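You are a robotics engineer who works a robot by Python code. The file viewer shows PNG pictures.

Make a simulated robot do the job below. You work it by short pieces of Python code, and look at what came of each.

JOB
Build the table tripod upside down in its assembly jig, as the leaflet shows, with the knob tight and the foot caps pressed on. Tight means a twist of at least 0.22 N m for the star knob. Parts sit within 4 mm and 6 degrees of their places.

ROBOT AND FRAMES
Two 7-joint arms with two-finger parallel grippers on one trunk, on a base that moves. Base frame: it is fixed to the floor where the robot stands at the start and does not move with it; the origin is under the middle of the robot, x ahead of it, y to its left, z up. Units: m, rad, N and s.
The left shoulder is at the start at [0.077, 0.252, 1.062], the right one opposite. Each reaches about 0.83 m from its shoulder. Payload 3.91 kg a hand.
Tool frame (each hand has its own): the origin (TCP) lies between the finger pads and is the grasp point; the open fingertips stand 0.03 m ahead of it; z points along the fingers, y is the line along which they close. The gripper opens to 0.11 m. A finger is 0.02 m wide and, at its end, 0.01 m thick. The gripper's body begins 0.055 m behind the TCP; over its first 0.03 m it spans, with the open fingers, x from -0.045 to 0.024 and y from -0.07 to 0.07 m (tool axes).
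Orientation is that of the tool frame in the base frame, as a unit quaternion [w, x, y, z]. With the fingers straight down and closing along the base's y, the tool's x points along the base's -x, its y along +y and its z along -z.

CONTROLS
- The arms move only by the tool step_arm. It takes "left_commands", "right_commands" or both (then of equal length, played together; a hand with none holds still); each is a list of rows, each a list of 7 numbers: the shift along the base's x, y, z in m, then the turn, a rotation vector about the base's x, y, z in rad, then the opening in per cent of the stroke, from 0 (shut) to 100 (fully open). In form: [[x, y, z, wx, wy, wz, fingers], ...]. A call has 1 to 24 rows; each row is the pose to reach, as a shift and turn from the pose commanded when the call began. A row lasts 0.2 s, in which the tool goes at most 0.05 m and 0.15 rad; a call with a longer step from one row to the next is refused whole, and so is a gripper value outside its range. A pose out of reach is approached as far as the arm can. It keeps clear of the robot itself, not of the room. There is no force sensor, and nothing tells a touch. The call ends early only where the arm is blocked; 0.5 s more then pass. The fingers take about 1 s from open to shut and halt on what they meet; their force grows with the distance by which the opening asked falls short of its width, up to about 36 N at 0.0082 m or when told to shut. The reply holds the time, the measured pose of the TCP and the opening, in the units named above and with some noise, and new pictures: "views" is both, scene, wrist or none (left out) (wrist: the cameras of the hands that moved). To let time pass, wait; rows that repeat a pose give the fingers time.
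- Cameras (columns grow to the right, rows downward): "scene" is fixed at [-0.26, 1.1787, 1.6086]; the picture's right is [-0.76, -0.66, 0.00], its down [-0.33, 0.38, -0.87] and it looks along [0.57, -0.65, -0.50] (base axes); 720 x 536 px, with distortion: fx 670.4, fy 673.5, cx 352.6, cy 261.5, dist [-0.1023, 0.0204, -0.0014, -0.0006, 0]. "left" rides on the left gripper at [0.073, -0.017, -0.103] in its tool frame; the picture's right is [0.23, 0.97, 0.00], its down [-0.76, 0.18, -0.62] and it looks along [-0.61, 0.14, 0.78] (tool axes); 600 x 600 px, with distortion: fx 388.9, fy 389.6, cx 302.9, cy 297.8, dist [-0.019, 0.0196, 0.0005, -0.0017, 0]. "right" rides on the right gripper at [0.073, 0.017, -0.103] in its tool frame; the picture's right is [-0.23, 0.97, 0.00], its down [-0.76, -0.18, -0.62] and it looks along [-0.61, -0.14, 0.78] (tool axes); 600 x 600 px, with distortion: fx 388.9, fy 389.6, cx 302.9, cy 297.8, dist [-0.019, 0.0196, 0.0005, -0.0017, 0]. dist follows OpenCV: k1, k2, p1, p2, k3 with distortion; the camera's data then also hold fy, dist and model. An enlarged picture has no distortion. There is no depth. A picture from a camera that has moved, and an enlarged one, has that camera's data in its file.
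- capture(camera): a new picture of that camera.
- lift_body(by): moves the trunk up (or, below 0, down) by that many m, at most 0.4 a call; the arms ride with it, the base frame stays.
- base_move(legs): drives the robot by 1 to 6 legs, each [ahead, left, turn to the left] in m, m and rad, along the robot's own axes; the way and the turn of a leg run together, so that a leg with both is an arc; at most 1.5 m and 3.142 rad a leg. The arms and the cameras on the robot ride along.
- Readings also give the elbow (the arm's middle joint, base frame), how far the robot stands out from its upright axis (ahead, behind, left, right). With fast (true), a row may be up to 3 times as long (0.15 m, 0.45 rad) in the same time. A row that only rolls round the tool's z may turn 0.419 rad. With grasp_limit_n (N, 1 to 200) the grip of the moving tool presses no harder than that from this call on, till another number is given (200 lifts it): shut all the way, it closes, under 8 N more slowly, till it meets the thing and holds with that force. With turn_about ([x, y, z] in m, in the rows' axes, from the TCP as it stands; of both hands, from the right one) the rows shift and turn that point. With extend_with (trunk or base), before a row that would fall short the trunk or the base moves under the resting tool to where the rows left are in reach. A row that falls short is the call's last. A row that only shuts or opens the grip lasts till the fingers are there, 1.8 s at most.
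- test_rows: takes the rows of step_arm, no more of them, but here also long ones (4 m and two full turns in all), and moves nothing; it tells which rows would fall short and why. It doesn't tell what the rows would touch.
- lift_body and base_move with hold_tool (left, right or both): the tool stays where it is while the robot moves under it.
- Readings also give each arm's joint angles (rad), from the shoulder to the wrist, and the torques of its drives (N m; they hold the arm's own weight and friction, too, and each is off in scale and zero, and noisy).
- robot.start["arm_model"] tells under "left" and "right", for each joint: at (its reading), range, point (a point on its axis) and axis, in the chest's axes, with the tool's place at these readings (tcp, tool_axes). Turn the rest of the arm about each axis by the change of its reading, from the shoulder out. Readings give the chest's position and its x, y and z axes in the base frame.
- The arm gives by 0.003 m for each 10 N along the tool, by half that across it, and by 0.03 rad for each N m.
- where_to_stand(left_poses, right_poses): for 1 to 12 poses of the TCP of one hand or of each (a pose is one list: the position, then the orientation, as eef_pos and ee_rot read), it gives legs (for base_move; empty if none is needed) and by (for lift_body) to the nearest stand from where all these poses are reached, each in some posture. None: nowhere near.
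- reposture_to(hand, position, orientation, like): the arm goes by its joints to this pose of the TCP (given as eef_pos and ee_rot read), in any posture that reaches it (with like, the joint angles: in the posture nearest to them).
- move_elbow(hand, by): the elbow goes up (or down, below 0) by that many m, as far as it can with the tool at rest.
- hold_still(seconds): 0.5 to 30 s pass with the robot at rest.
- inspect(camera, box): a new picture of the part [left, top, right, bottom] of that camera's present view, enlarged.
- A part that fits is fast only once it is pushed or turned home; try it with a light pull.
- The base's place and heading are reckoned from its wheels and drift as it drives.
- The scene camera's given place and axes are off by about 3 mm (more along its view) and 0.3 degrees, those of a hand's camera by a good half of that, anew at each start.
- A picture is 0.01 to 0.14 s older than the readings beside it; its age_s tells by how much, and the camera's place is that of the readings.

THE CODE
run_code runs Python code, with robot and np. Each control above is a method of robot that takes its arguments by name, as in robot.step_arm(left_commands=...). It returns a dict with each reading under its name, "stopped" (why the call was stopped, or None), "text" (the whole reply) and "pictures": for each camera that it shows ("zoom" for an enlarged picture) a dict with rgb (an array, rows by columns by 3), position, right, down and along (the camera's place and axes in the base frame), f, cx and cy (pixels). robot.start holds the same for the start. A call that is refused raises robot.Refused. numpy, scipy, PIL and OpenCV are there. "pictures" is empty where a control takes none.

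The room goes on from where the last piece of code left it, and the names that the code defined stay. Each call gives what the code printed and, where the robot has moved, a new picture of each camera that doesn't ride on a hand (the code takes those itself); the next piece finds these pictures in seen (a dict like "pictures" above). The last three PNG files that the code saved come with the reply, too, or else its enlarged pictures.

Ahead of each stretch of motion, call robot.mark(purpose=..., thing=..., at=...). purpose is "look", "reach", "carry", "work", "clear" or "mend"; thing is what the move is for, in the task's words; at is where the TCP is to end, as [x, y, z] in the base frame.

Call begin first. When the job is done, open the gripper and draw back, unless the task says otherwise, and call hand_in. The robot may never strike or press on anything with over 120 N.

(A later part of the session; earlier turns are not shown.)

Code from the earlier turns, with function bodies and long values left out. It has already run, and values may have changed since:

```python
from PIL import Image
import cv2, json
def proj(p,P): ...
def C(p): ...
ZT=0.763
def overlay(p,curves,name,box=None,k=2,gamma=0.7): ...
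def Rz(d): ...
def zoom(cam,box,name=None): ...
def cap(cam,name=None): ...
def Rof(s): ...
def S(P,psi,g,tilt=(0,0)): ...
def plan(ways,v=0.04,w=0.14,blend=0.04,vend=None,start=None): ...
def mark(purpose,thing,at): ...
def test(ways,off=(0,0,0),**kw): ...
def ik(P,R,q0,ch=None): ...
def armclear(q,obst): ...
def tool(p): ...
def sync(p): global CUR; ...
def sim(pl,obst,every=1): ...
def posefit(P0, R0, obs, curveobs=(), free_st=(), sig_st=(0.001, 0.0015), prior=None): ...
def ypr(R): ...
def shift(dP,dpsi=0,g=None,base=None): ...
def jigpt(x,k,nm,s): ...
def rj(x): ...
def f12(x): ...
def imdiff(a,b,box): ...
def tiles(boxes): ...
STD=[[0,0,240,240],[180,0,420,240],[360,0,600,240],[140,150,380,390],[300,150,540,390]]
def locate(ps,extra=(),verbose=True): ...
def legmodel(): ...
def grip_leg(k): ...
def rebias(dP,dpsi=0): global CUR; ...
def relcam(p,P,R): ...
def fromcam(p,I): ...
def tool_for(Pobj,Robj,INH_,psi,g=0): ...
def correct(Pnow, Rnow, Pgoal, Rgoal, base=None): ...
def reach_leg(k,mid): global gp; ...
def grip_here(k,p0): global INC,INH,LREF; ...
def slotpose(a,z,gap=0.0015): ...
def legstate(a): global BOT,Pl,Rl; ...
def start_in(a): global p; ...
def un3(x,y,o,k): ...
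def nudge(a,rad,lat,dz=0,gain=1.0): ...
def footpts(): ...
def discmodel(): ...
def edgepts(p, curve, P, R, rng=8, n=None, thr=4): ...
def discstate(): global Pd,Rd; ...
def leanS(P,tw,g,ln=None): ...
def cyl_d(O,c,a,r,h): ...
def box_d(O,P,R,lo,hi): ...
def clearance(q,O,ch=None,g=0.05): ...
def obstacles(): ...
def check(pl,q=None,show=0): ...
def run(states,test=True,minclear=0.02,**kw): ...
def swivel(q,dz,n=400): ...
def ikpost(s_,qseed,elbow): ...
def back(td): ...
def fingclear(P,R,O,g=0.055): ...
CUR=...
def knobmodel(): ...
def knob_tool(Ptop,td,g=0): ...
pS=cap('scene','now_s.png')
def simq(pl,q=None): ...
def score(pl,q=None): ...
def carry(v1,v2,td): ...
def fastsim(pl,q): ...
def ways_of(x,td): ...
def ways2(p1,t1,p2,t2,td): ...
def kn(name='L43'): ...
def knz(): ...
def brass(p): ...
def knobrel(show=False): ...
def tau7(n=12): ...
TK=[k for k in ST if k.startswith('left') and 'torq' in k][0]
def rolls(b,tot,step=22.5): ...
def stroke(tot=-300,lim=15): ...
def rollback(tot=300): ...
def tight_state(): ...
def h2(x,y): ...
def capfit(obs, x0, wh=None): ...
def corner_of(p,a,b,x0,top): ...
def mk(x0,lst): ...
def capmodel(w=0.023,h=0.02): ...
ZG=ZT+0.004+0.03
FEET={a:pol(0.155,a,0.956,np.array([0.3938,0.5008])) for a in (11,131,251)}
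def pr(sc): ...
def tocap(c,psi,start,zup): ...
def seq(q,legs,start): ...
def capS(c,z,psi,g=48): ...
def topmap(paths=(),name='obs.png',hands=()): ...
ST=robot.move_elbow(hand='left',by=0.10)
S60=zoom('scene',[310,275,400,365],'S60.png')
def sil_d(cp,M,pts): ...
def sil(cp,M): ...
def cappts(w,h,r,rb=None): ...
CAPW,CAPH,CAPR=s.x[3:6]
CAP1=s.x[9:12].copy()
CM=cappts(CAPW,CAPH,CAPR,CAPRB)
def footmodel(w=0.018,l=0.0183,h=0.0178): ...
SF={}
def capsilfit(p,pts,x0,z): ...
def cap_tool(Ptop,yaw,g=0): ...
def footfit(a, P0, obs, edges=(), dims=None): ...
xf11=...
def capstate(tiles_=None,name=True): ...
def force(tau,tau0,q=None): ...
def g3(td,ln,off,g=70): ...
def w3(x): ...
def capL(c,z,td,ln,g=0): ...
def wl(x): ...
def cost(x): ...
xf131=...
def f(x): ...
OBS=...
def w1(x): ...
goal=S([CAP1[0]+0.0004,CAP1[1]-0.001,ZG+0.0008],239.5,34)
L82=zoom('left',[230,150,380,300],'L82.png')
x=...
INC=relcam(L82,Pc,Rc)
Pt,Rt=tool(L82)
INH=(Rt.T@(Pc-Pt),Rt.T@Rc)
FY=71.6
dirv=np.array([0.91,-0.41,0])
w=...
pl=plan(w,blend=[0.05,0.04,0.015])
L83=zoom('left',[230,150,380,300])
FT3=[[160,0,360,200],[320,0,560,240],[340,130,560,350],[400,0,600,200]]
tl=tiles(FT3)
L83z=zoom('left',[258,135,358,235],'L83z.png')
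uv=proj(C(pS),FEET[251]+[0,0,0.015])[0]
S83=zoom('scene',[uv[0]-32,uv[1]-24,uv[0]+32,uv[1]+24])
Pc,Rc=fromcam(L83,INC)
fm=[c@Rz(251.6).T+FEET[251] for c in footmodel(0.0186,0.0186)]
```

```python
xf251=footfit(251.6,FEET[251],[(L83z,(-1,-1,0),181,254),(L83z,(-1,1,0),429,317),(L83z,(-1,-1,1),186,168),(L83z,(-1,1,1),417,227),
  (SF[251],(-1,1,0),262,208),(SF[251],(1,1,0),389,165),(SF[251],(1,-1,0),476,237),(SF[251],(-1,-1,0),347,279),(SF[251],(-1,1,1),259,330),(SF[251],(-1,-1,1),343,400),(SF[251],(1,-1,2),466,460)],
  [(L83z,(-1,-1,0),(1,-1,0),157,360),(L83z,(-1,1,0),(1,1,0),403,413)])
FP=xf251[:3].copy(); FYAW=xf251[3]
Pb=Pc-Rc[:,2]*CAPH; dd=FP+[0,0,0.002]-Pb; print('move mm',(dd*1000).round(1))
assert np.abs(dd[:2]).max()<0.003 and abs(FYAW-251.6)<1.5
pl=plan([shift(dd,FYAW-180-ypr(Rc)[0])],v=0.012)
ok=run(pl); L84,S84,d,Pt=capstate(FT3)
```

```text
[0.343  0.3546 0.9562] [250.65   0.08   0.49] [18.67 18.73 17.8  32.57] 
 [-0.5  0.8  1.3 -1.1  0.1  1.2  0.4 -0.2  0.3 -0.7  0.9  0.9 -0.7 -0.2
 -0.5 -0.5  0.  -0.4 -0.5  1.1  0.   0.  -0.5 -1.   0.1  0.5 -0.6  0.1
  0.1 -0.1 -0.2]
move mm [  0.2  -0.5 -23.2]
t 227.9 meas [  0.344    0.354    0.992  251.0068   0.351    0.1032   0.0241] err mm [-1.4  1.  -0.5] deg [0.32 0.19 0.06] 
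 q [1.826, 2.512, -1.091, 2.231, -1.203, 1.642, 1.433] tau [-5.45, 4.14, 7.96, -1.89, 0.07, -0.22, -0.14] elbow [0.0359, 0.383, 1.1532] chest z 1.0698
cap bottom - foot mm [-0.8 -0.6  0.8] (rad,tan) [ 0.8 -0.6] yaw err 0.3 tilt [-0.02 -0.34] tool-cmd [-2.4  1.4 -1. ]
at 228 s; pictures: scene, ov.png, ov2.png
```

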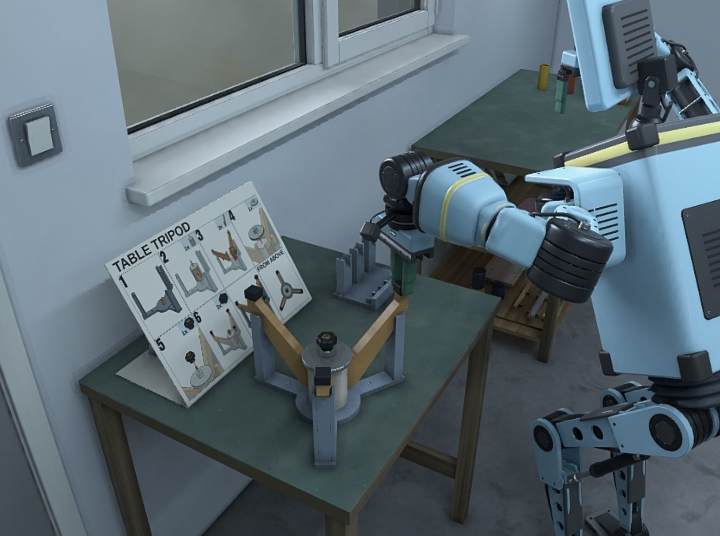

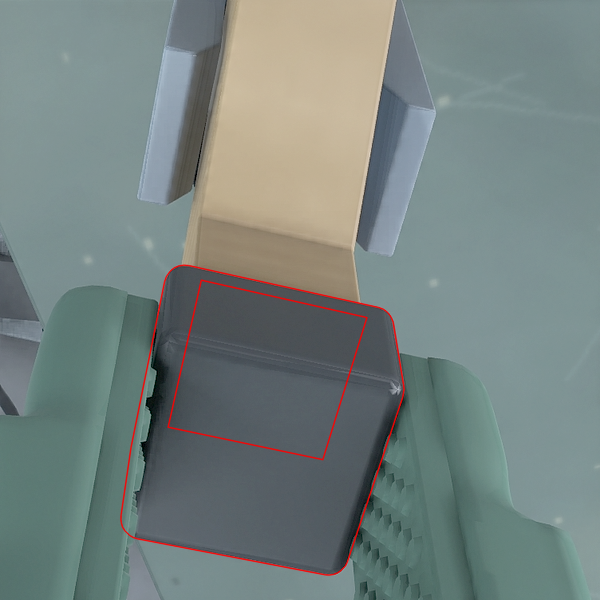

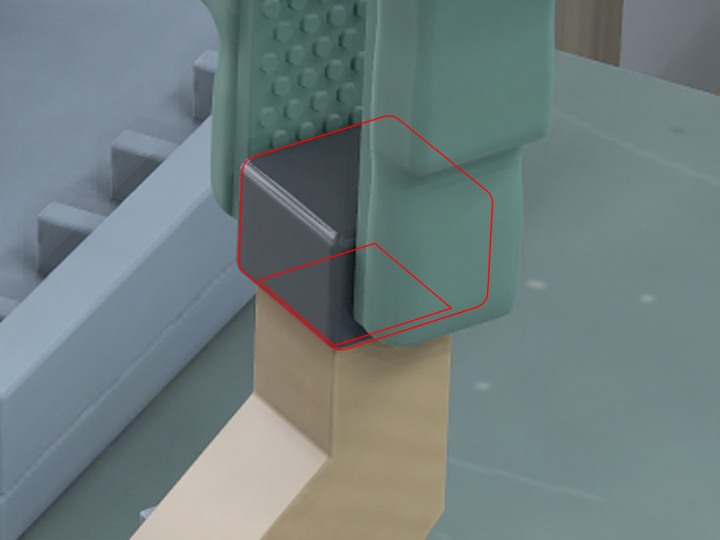

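```python
t0_=np.mean([[-6.22,3.38,8.28,-2.49,0.0,-0.16,-0.05],[-5.45,4.14,7.96,-1.89,0.07,-0.22,-0.14]],0)
ok=run([shift([0.0007,0.0005,-0.0003]),shift([0.0007,0.0005,-0.002]),shift([0.0007,0.0005,-0.0045])]); L85,S85,d,Pt=capstate(FT3); print(force(ST[TK],t0_))
```

```text
t 228.8 meas [  0.3455   0.3547   0.9898 250.847    0.6318   0.3008   0.0241] err mm [-0.6  1.2  1.8] deg [0.16 0.47 0.25] 
 q [1.82, 2.505, -1.096, 2.227, -1.208, 1.639, 1.435] tau [-6.02, 2.62, 6.29, -1.25, 0.39, -0.75, -0.04] elbow [0.036, 0.3885, 1.1497] chest z 1.0699
cap bottom - foot mm [ 0.2  0.  -2. ] (rad,tan) [-0.1  0.2] yaw err 0.3 tilt [ 0.25 -0.47] tool-cmd [-2.   1.4  0.7]
[ 2.4 -2.1 -6.8]
at 229 s; pictures: scene, ov.png, ov2.png
```

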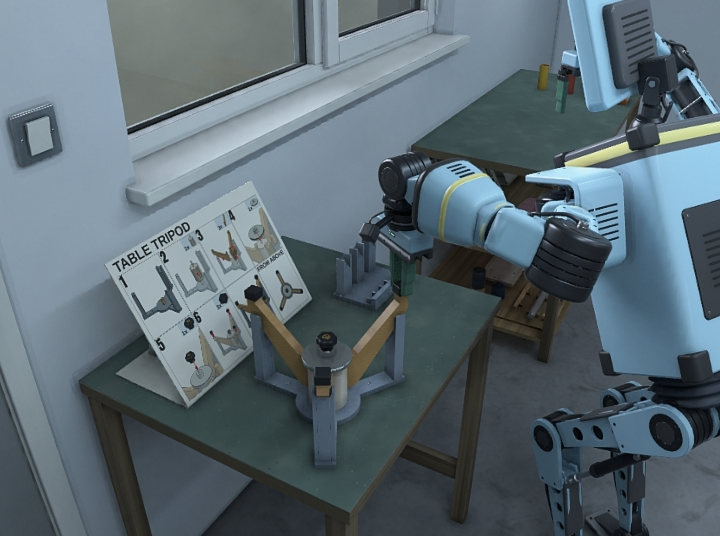

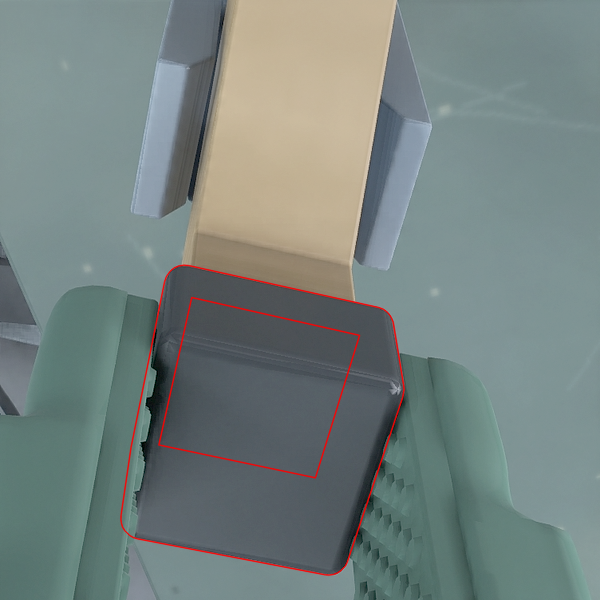

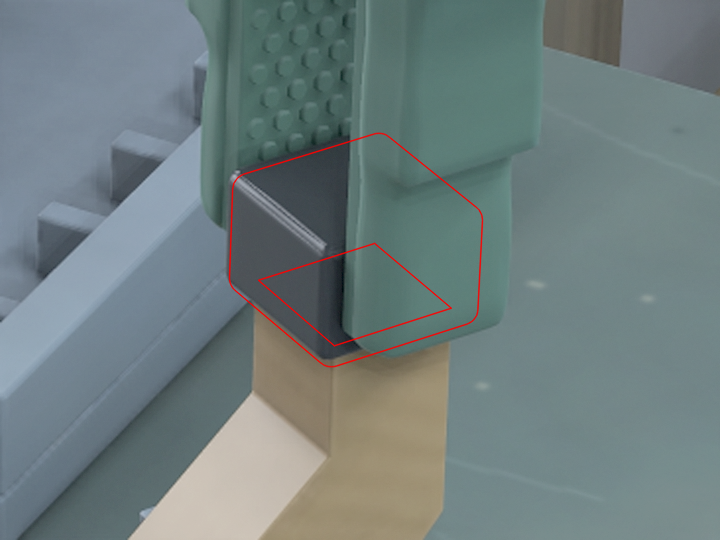

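```python
L86,S86,d,Pt=capstate(FT3)
L86z=zoom('left',[262,160,362,260]); 
fm=[c@Rz(FYAW).T+FP for c in footmodel(0.0187,0.0187)]
overlay(L86z,fm,'ov3.png',k=2,gamma=0.7)
```

```text
cap bottom - foot mm [ 0.1  0.  -2. ] (rad,tan) [-0.1  0.1] yaw err 0.3 tilt [ 0.24 -0.47] tool-cmd [-2.   1.4  0.7]
at 229 s; pictures: ov.png, ov2.png, ov3.png
```

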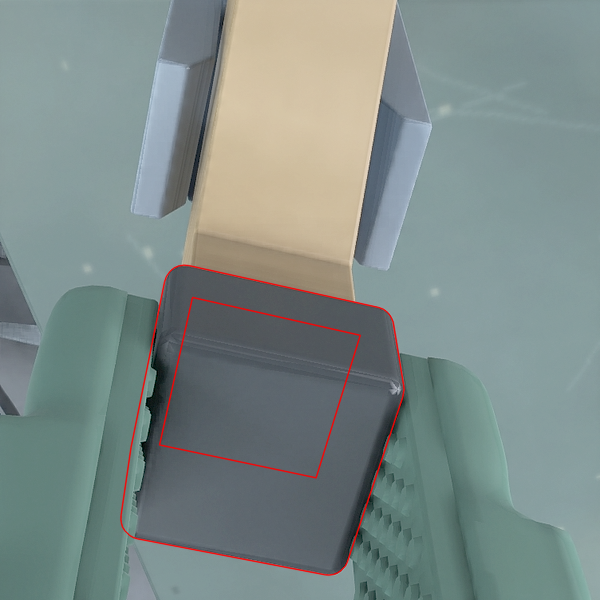

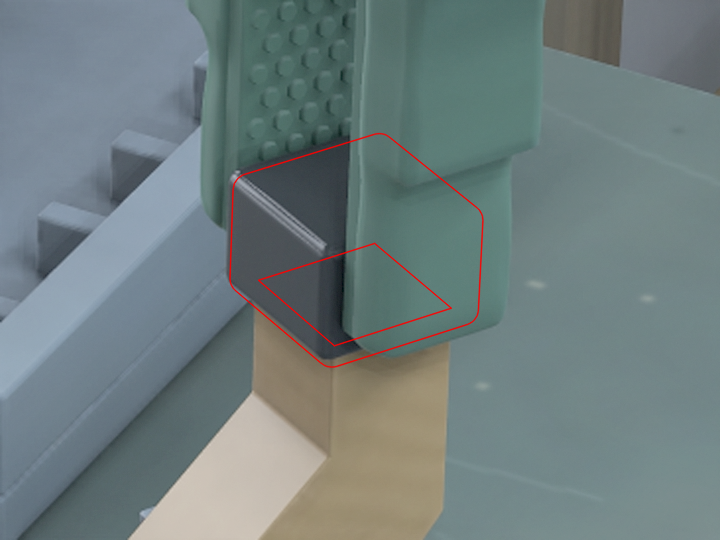

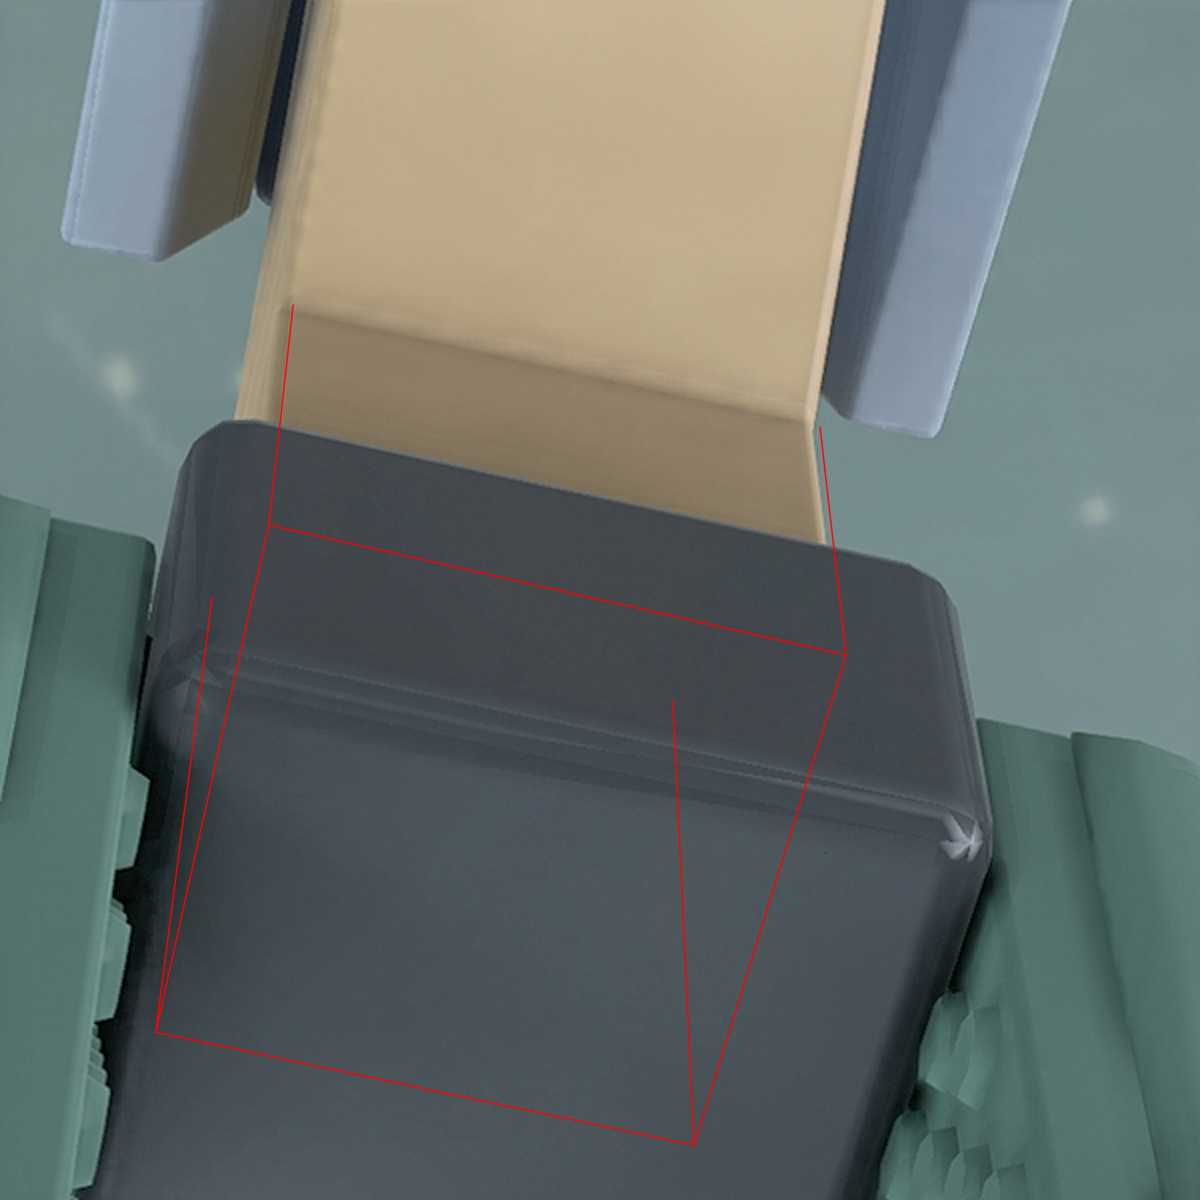

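```python
ok=run([shift([-0.0005,-0.0001,0.0013]),shift([-0.0007,-0.0001,0.0]),shift([-0.0007,-0.0001,-0.002])]); L87,S87,d,Pt=capstate(FT3); print(force(ST[TK],t0_), imdiff(S86,S87,[220,160,350,370]))
```

```text
t 229.7 meas [  0.346    0.3547   0.9871 250.9138   0.511    0.0755   0.0241] err mm [0.6 1.3 1.1] deg [0.23 0.35 0.03] 
 q [1.824, 2.505, -1.107, 2.232, -1.215, 1.628, 1.436] tau [-5.19, 4.02, 8.09, -2.28, 0.03, -0.38, -0.14] elbow [0.0392, 0.385, 1.1489] chest z 1.0698
cap bottom - foot mm [ 1.5  0.3 -4.4] (rad,tan) [-0.8  1.3] yaw err 0.3 tilt [ 0.07 -0.28] tool-cmd [-0.   1.9  0.2]
[ 0.9 -0.1  0.3] (-5, 18, 0.91)
at 230 s; pictures: scene, ov.png, ov2.png
```

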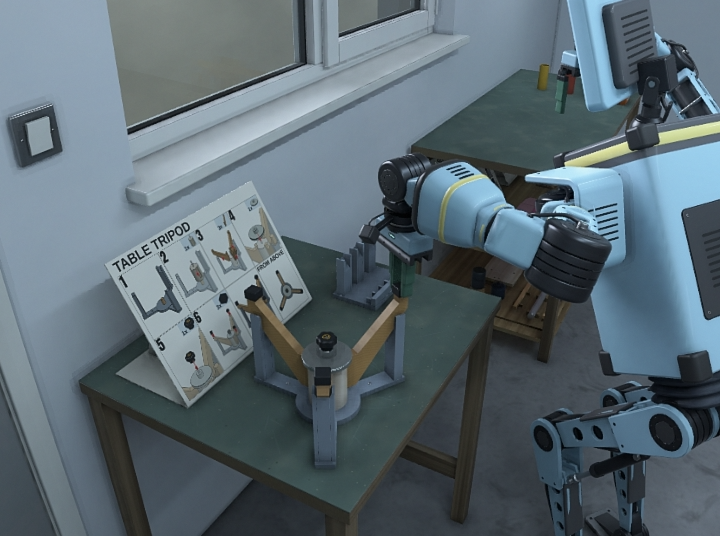

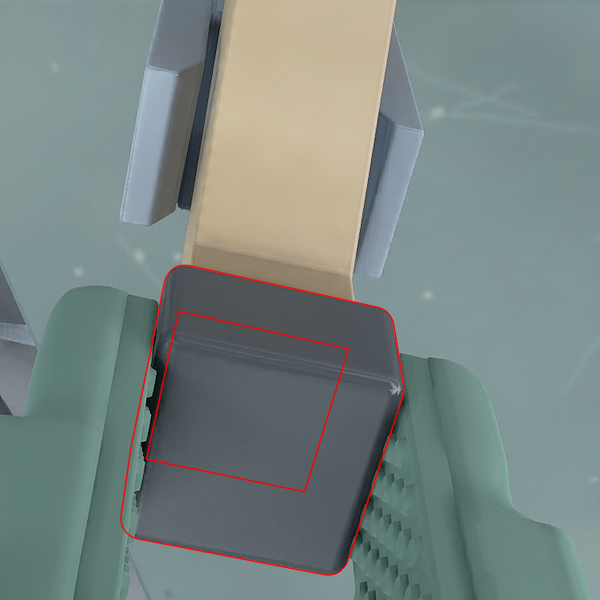

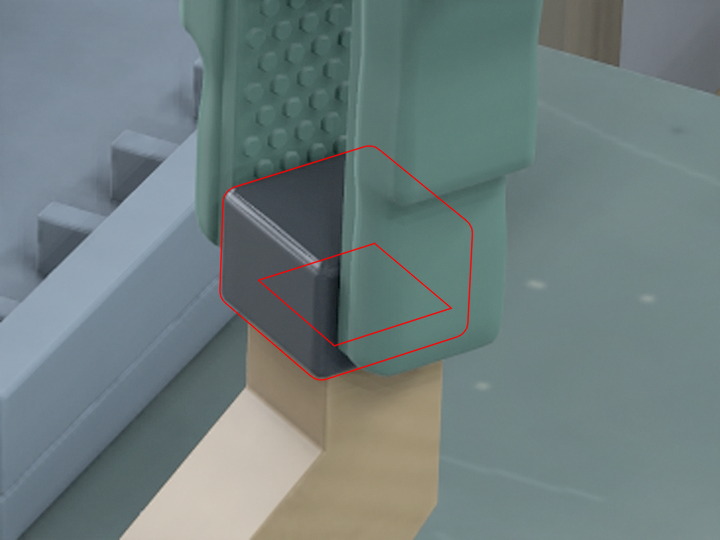

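```python
mark('work','foot cap',CUR[:3]+[0,0,-0.0075])
ok=run([shift([-0.0004,-0.0002,-z]) for z in (0.003,0.0065,0.010,0.0135,0.016)]); L88,S88,d,Pt=capstate(FT3); print(force(ST[TK],t0_))
print('cap in hand',imdiff(L87,L88,[160,290,400,570]))
```

```text
t 230.9 meas [  0.3442   0.3545   0.9805 251.0068   0.643   -0.1112   0.0241] err mm [-0.8  1.3 10.5] deg [ 0.32  0.48 -0.16] 
 q [1.827, 2.51, -1.134, 2.243, -1.232, 1.606, 1.435] tau [-7.41, 1.54, 1.25, 1.47, 0.71, -0.13, -0.09] elbow [0.035, 0.385, 1.1487] chest z 1.0696
cap bottom - foot mm [  0.9   0.1 -11.5] (rad,tan) [-0.4  0.8] yaw err 0.3 tilt [-0.24 -0.49] tool-cmd [-0.5  1.8  9.2]
[ -1.1  -3.2 -24.9]
cap in hand (0, 0, 0.94)
at 231 s; pictures: scene, ov.png, ov2.png
```

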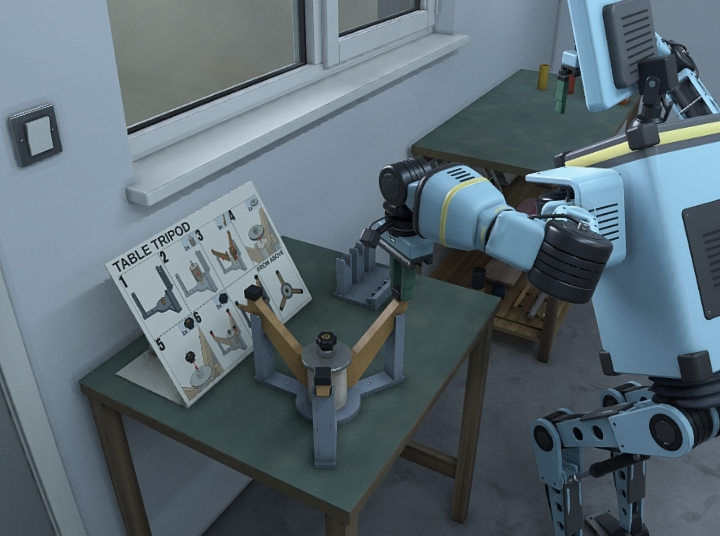

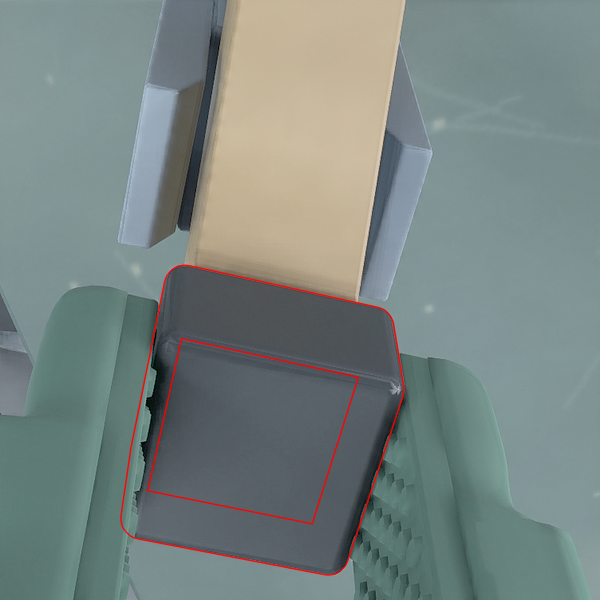

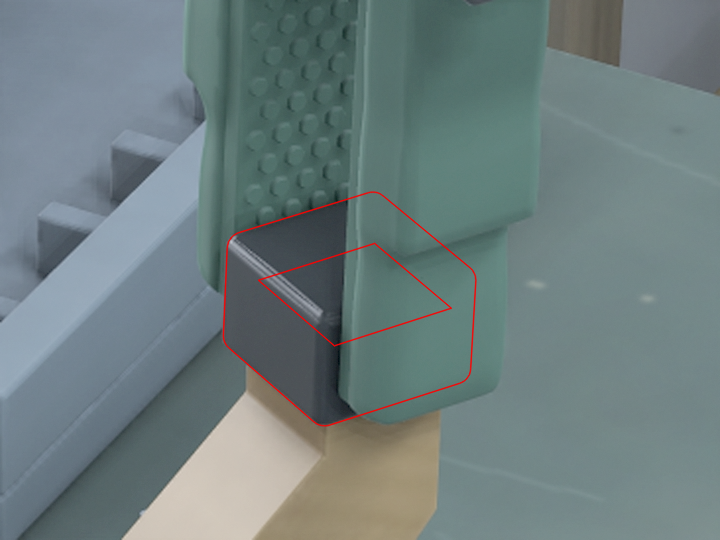

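```python
ok=run([shift([0,0,z]) for z in (0.005,0.0095,0.0125)]); L89,S89,d,Pt=capstate(FT3); print(force(ST[TK],t0_))
print('cap in hand',imdiff(L88,L89,[160,290,400,570]),'leg in hand view',imdiff(L88,L89,[225,30,375,240]),'cap scene',imdiff(S88,S89,[215,225,345,425]),'leg scene',imdiff(S88,S89,[240,435,450,512]))
```

```text
t 231.9 meas [  0.3454   0.3535   0.9807 250.847    0.285    0.1963   0.0241] err mm [ 0.4  0.3 -1.8] deg [0.16 0.12 0.15] 
 q [1.836, 2.505, -1.126, 2.239, -1.223, 1.625, 1.435] tau [-5.76, 2.76, 9.57, -1.2, 0.71, -0.14, -0.02] elbow [0.0364, 0.384, 1.1452] chest z 1.07
cap bottom - foot mm [  0.4  -0.  -10.8] (rad,tan) [-0.1  0.3] yaw err 0.2 tilt [ 0.09 -0.09] tool-cmd [-0.8  1.9 -2.6]
[-0.8 -3.8  3.7]
cap in hand (0, 0, 0.97) leg in hand view (0, 4, 0.99) cap scene (2, -3, 0.93) leg scene (3, -4, 0.94)
at 232 s; pictures: scene, ov.png, ov2.png
```

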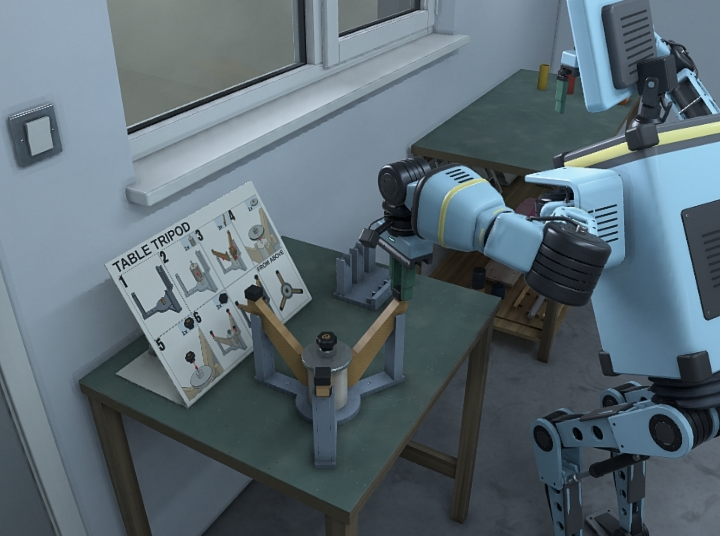

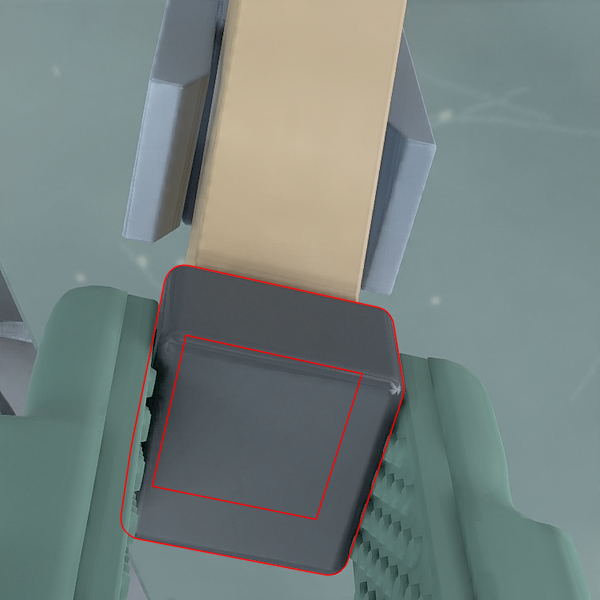

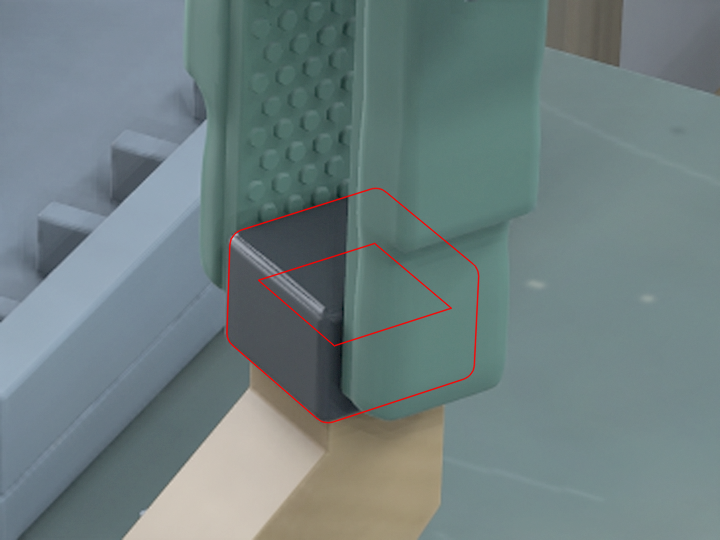

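```python
s0=shift([0,0,-0.0027]); s1=shift([0,0,-0.0027],g=45)
endS=S([0.42,0.29,1.11],251,100)
mark('clear','foot cap',endS[:3])
pl=np.vstack([s0,s1,plan([shift([0,0,0.06],base=s1,g=70),endS],start=s1,blend=0.03)]); print(len(pl),check(pl,show=2)[:2])
ok=run(pl)
Lend=cap('left','Lend.png')
Send=zoom('scene',[225,270,425,475],'Send.png')
```

```text
[0.345 0.353 0.98 ] [ 1.84  2.5  -1.13  2.24 -1.23  1.62  1.44] 0.0 0.073 hand [0.04 0.39 1.15]
[0.345 0.353 1.   ] [ 1.82  2.5  -1.06  2.22 -1.18  1.66  1.43] 0.0 0.094 hand [0.04 0.39 1.15]
[0.369 0.333 1.062] [ 1.7   2.42 -0.81  2.12 -1.05  1.77  1.51] 0.0 0.157 hand [0.08 0.39 1.18]
[0.411 0.298 1.101] [ 1.51  2.3  -0.56  2.02 -0.97  1.81  1.64] 0.0 0.197 hand [0.13 0.39 1.2 ]
[0.42 0.29 1.11] [ 1.46  2.27 -0.5   1.99 -0.96  1.82  1.67] 0.0 0.205 upper [0.14 0.39 1.21]
8 ((0.073, 'hand', 0, array([0.04, 0.39, 1.15])), 0.0)
t 234.1 meas [  0.419    0.2913   1.1127 250.7538   0.1639  -0.0295   0.1101] err mm [-1.   1.3  2.7] deg [-0.25  0.16 -0.03] 
 q [1.45, 2.292, -0.501, 1.981, -0.955, 1.817, 1.648] tau [-0.63, 8.06, 7.51, -3.28, 0.07, -0.21, -0.17] elbow [0.1381, 0.3879, 1.2105] chest z 1.0699
at 234 s; pictures: scene, Lend.png, Send.png
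```

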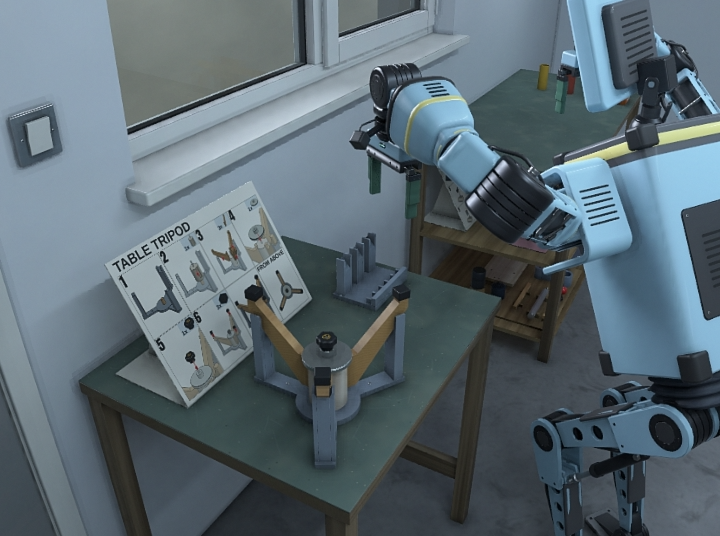

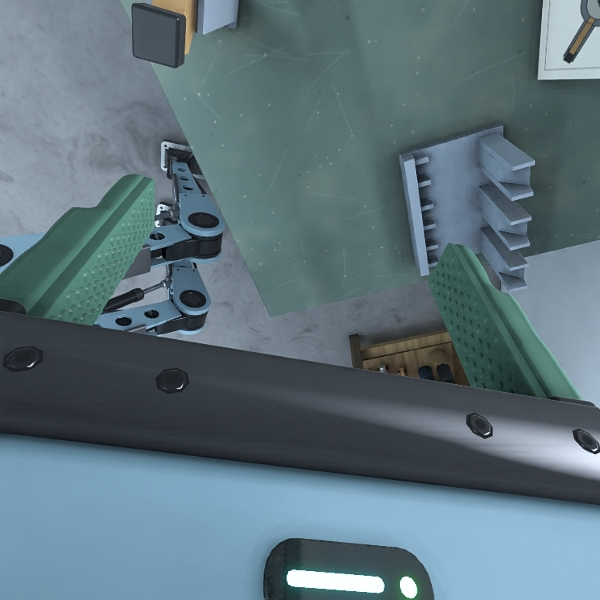

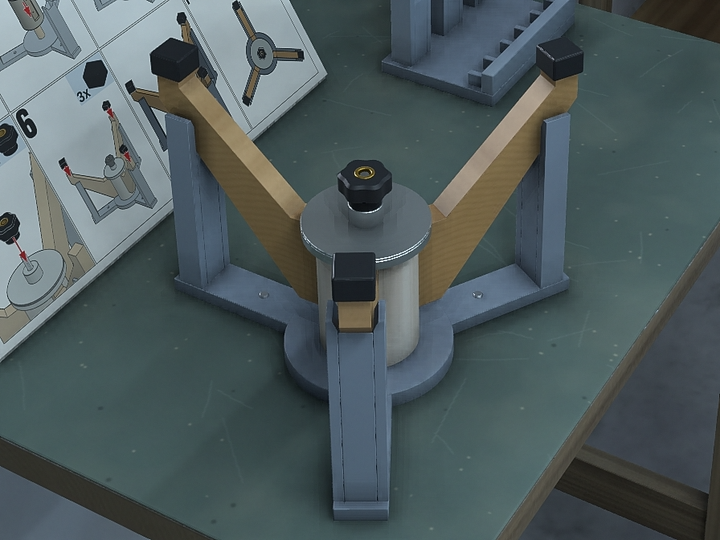

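```python
s_=zoom('scene',[310,275,400,365]); print('knob vs just after tightening',imdiff(S60,s_,[110,330,270,500]))
a=np.hstack([S60['rgb'][320:520,90:290],s_['rgb'][320:520,90:290]]); Image.fromarray(np.clip(255*(cv2.resize(a,None,fx=2.5,fy=2.5,interpolation=cv2.INTER_CUBIC)/255.)**0.65,0,255).astype(np.uint8)).save('kn.png')
sN=cap('scene'); s0_=robot.start['pictures']['scene']
print('leaflet',imdiff(s0_,sN,[110,230,230,380]),'rack base',imdiff(s0_,sN,[335,285,400,310]),'jig',imdiff(s0_,sN,[305,420,345,470]),'switch',imdiff(s0_,sN,[26,105,66,165]))
hb=zoom('scene',[285,365,375,430]); Image.fromarray(np.clip(255*(hb['rgb']/255.)**0.7,0,255).astype(np.uint8)).save('hb.png')
ims=[]
for a_,xf_ in ((11,xf11),(131,xf131),(251,xf251)):
    uv=proj(C(pS),xf_[:3]-[0,0,0.005])[0]; z_=zoom('scene',[uv[0]-24,uv[1]-18,uv[0]+24,uv[1]+18])
    overlay(z_,[sil(C(z_),CM@Rz(xf_[3]).T+xf_[:3]+[0,0,CAPH-0.0117])],'t.png',k=1,gamma=0.7); ims.append(np.array(Image.open('t.png'))[60:480,170:550])
Image.fromarray(np.hstack(ims)).save('caps.png'); Image.open('kn.png').save('kn2.png'); Image.open('hb.png').save('hb2.png')
```

```text
knob vs just after tightening (1, 0, 0.94)
leaflet (0, 0, 1.0) rack base (0, -1, 0.61) jig (0, 0, 0.95) switch (0, 0, 0.99)
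at 234 s; pictures: caps.png, kn2.png, hb2.png
```

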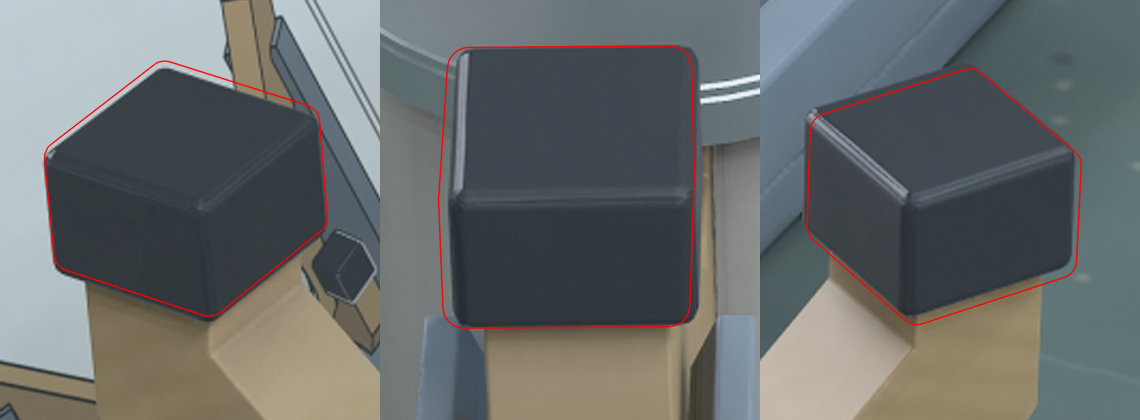

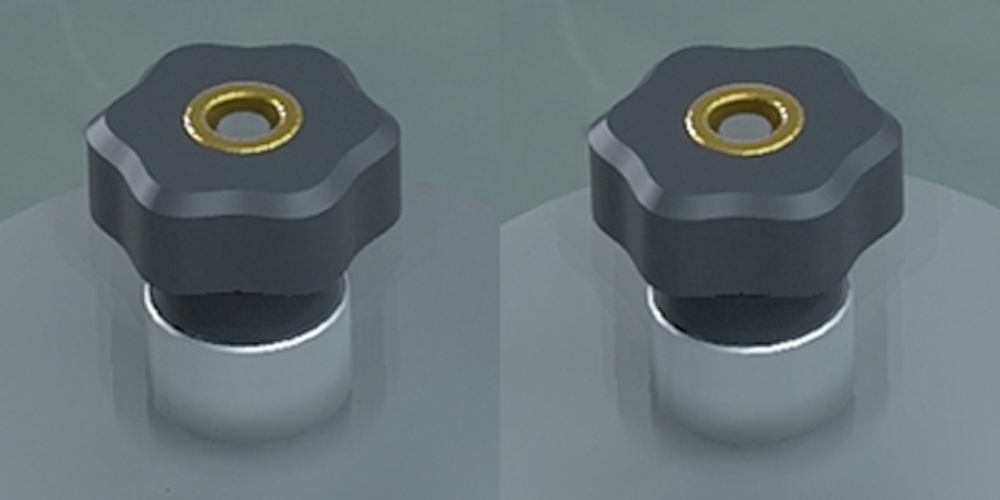

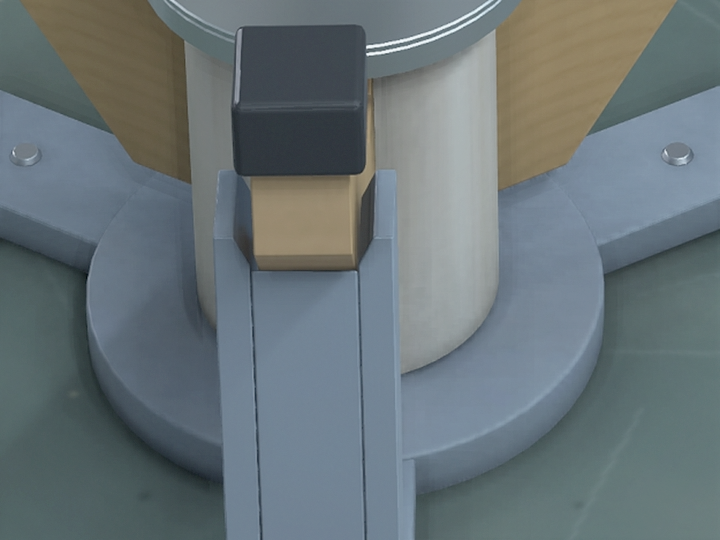

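```python
a=np.hstack([s0_['rgb'][215:325,320:425],sN['rgb'][215:325,320:425]]); Image.fromarray(cv2.resize(a,None,fx=5,fy=5,interpolation=cv2.INTER_CUBIC)).save('rack.png')
```

```text
at 234 s; pictures: rack.png
```

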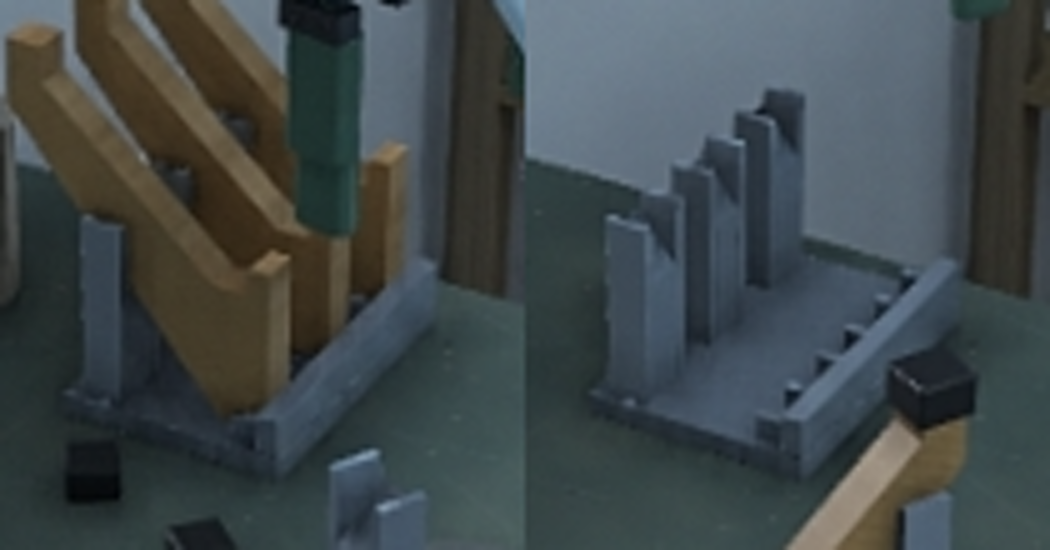

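Request:
hand_in()

```text
Handed in.
```

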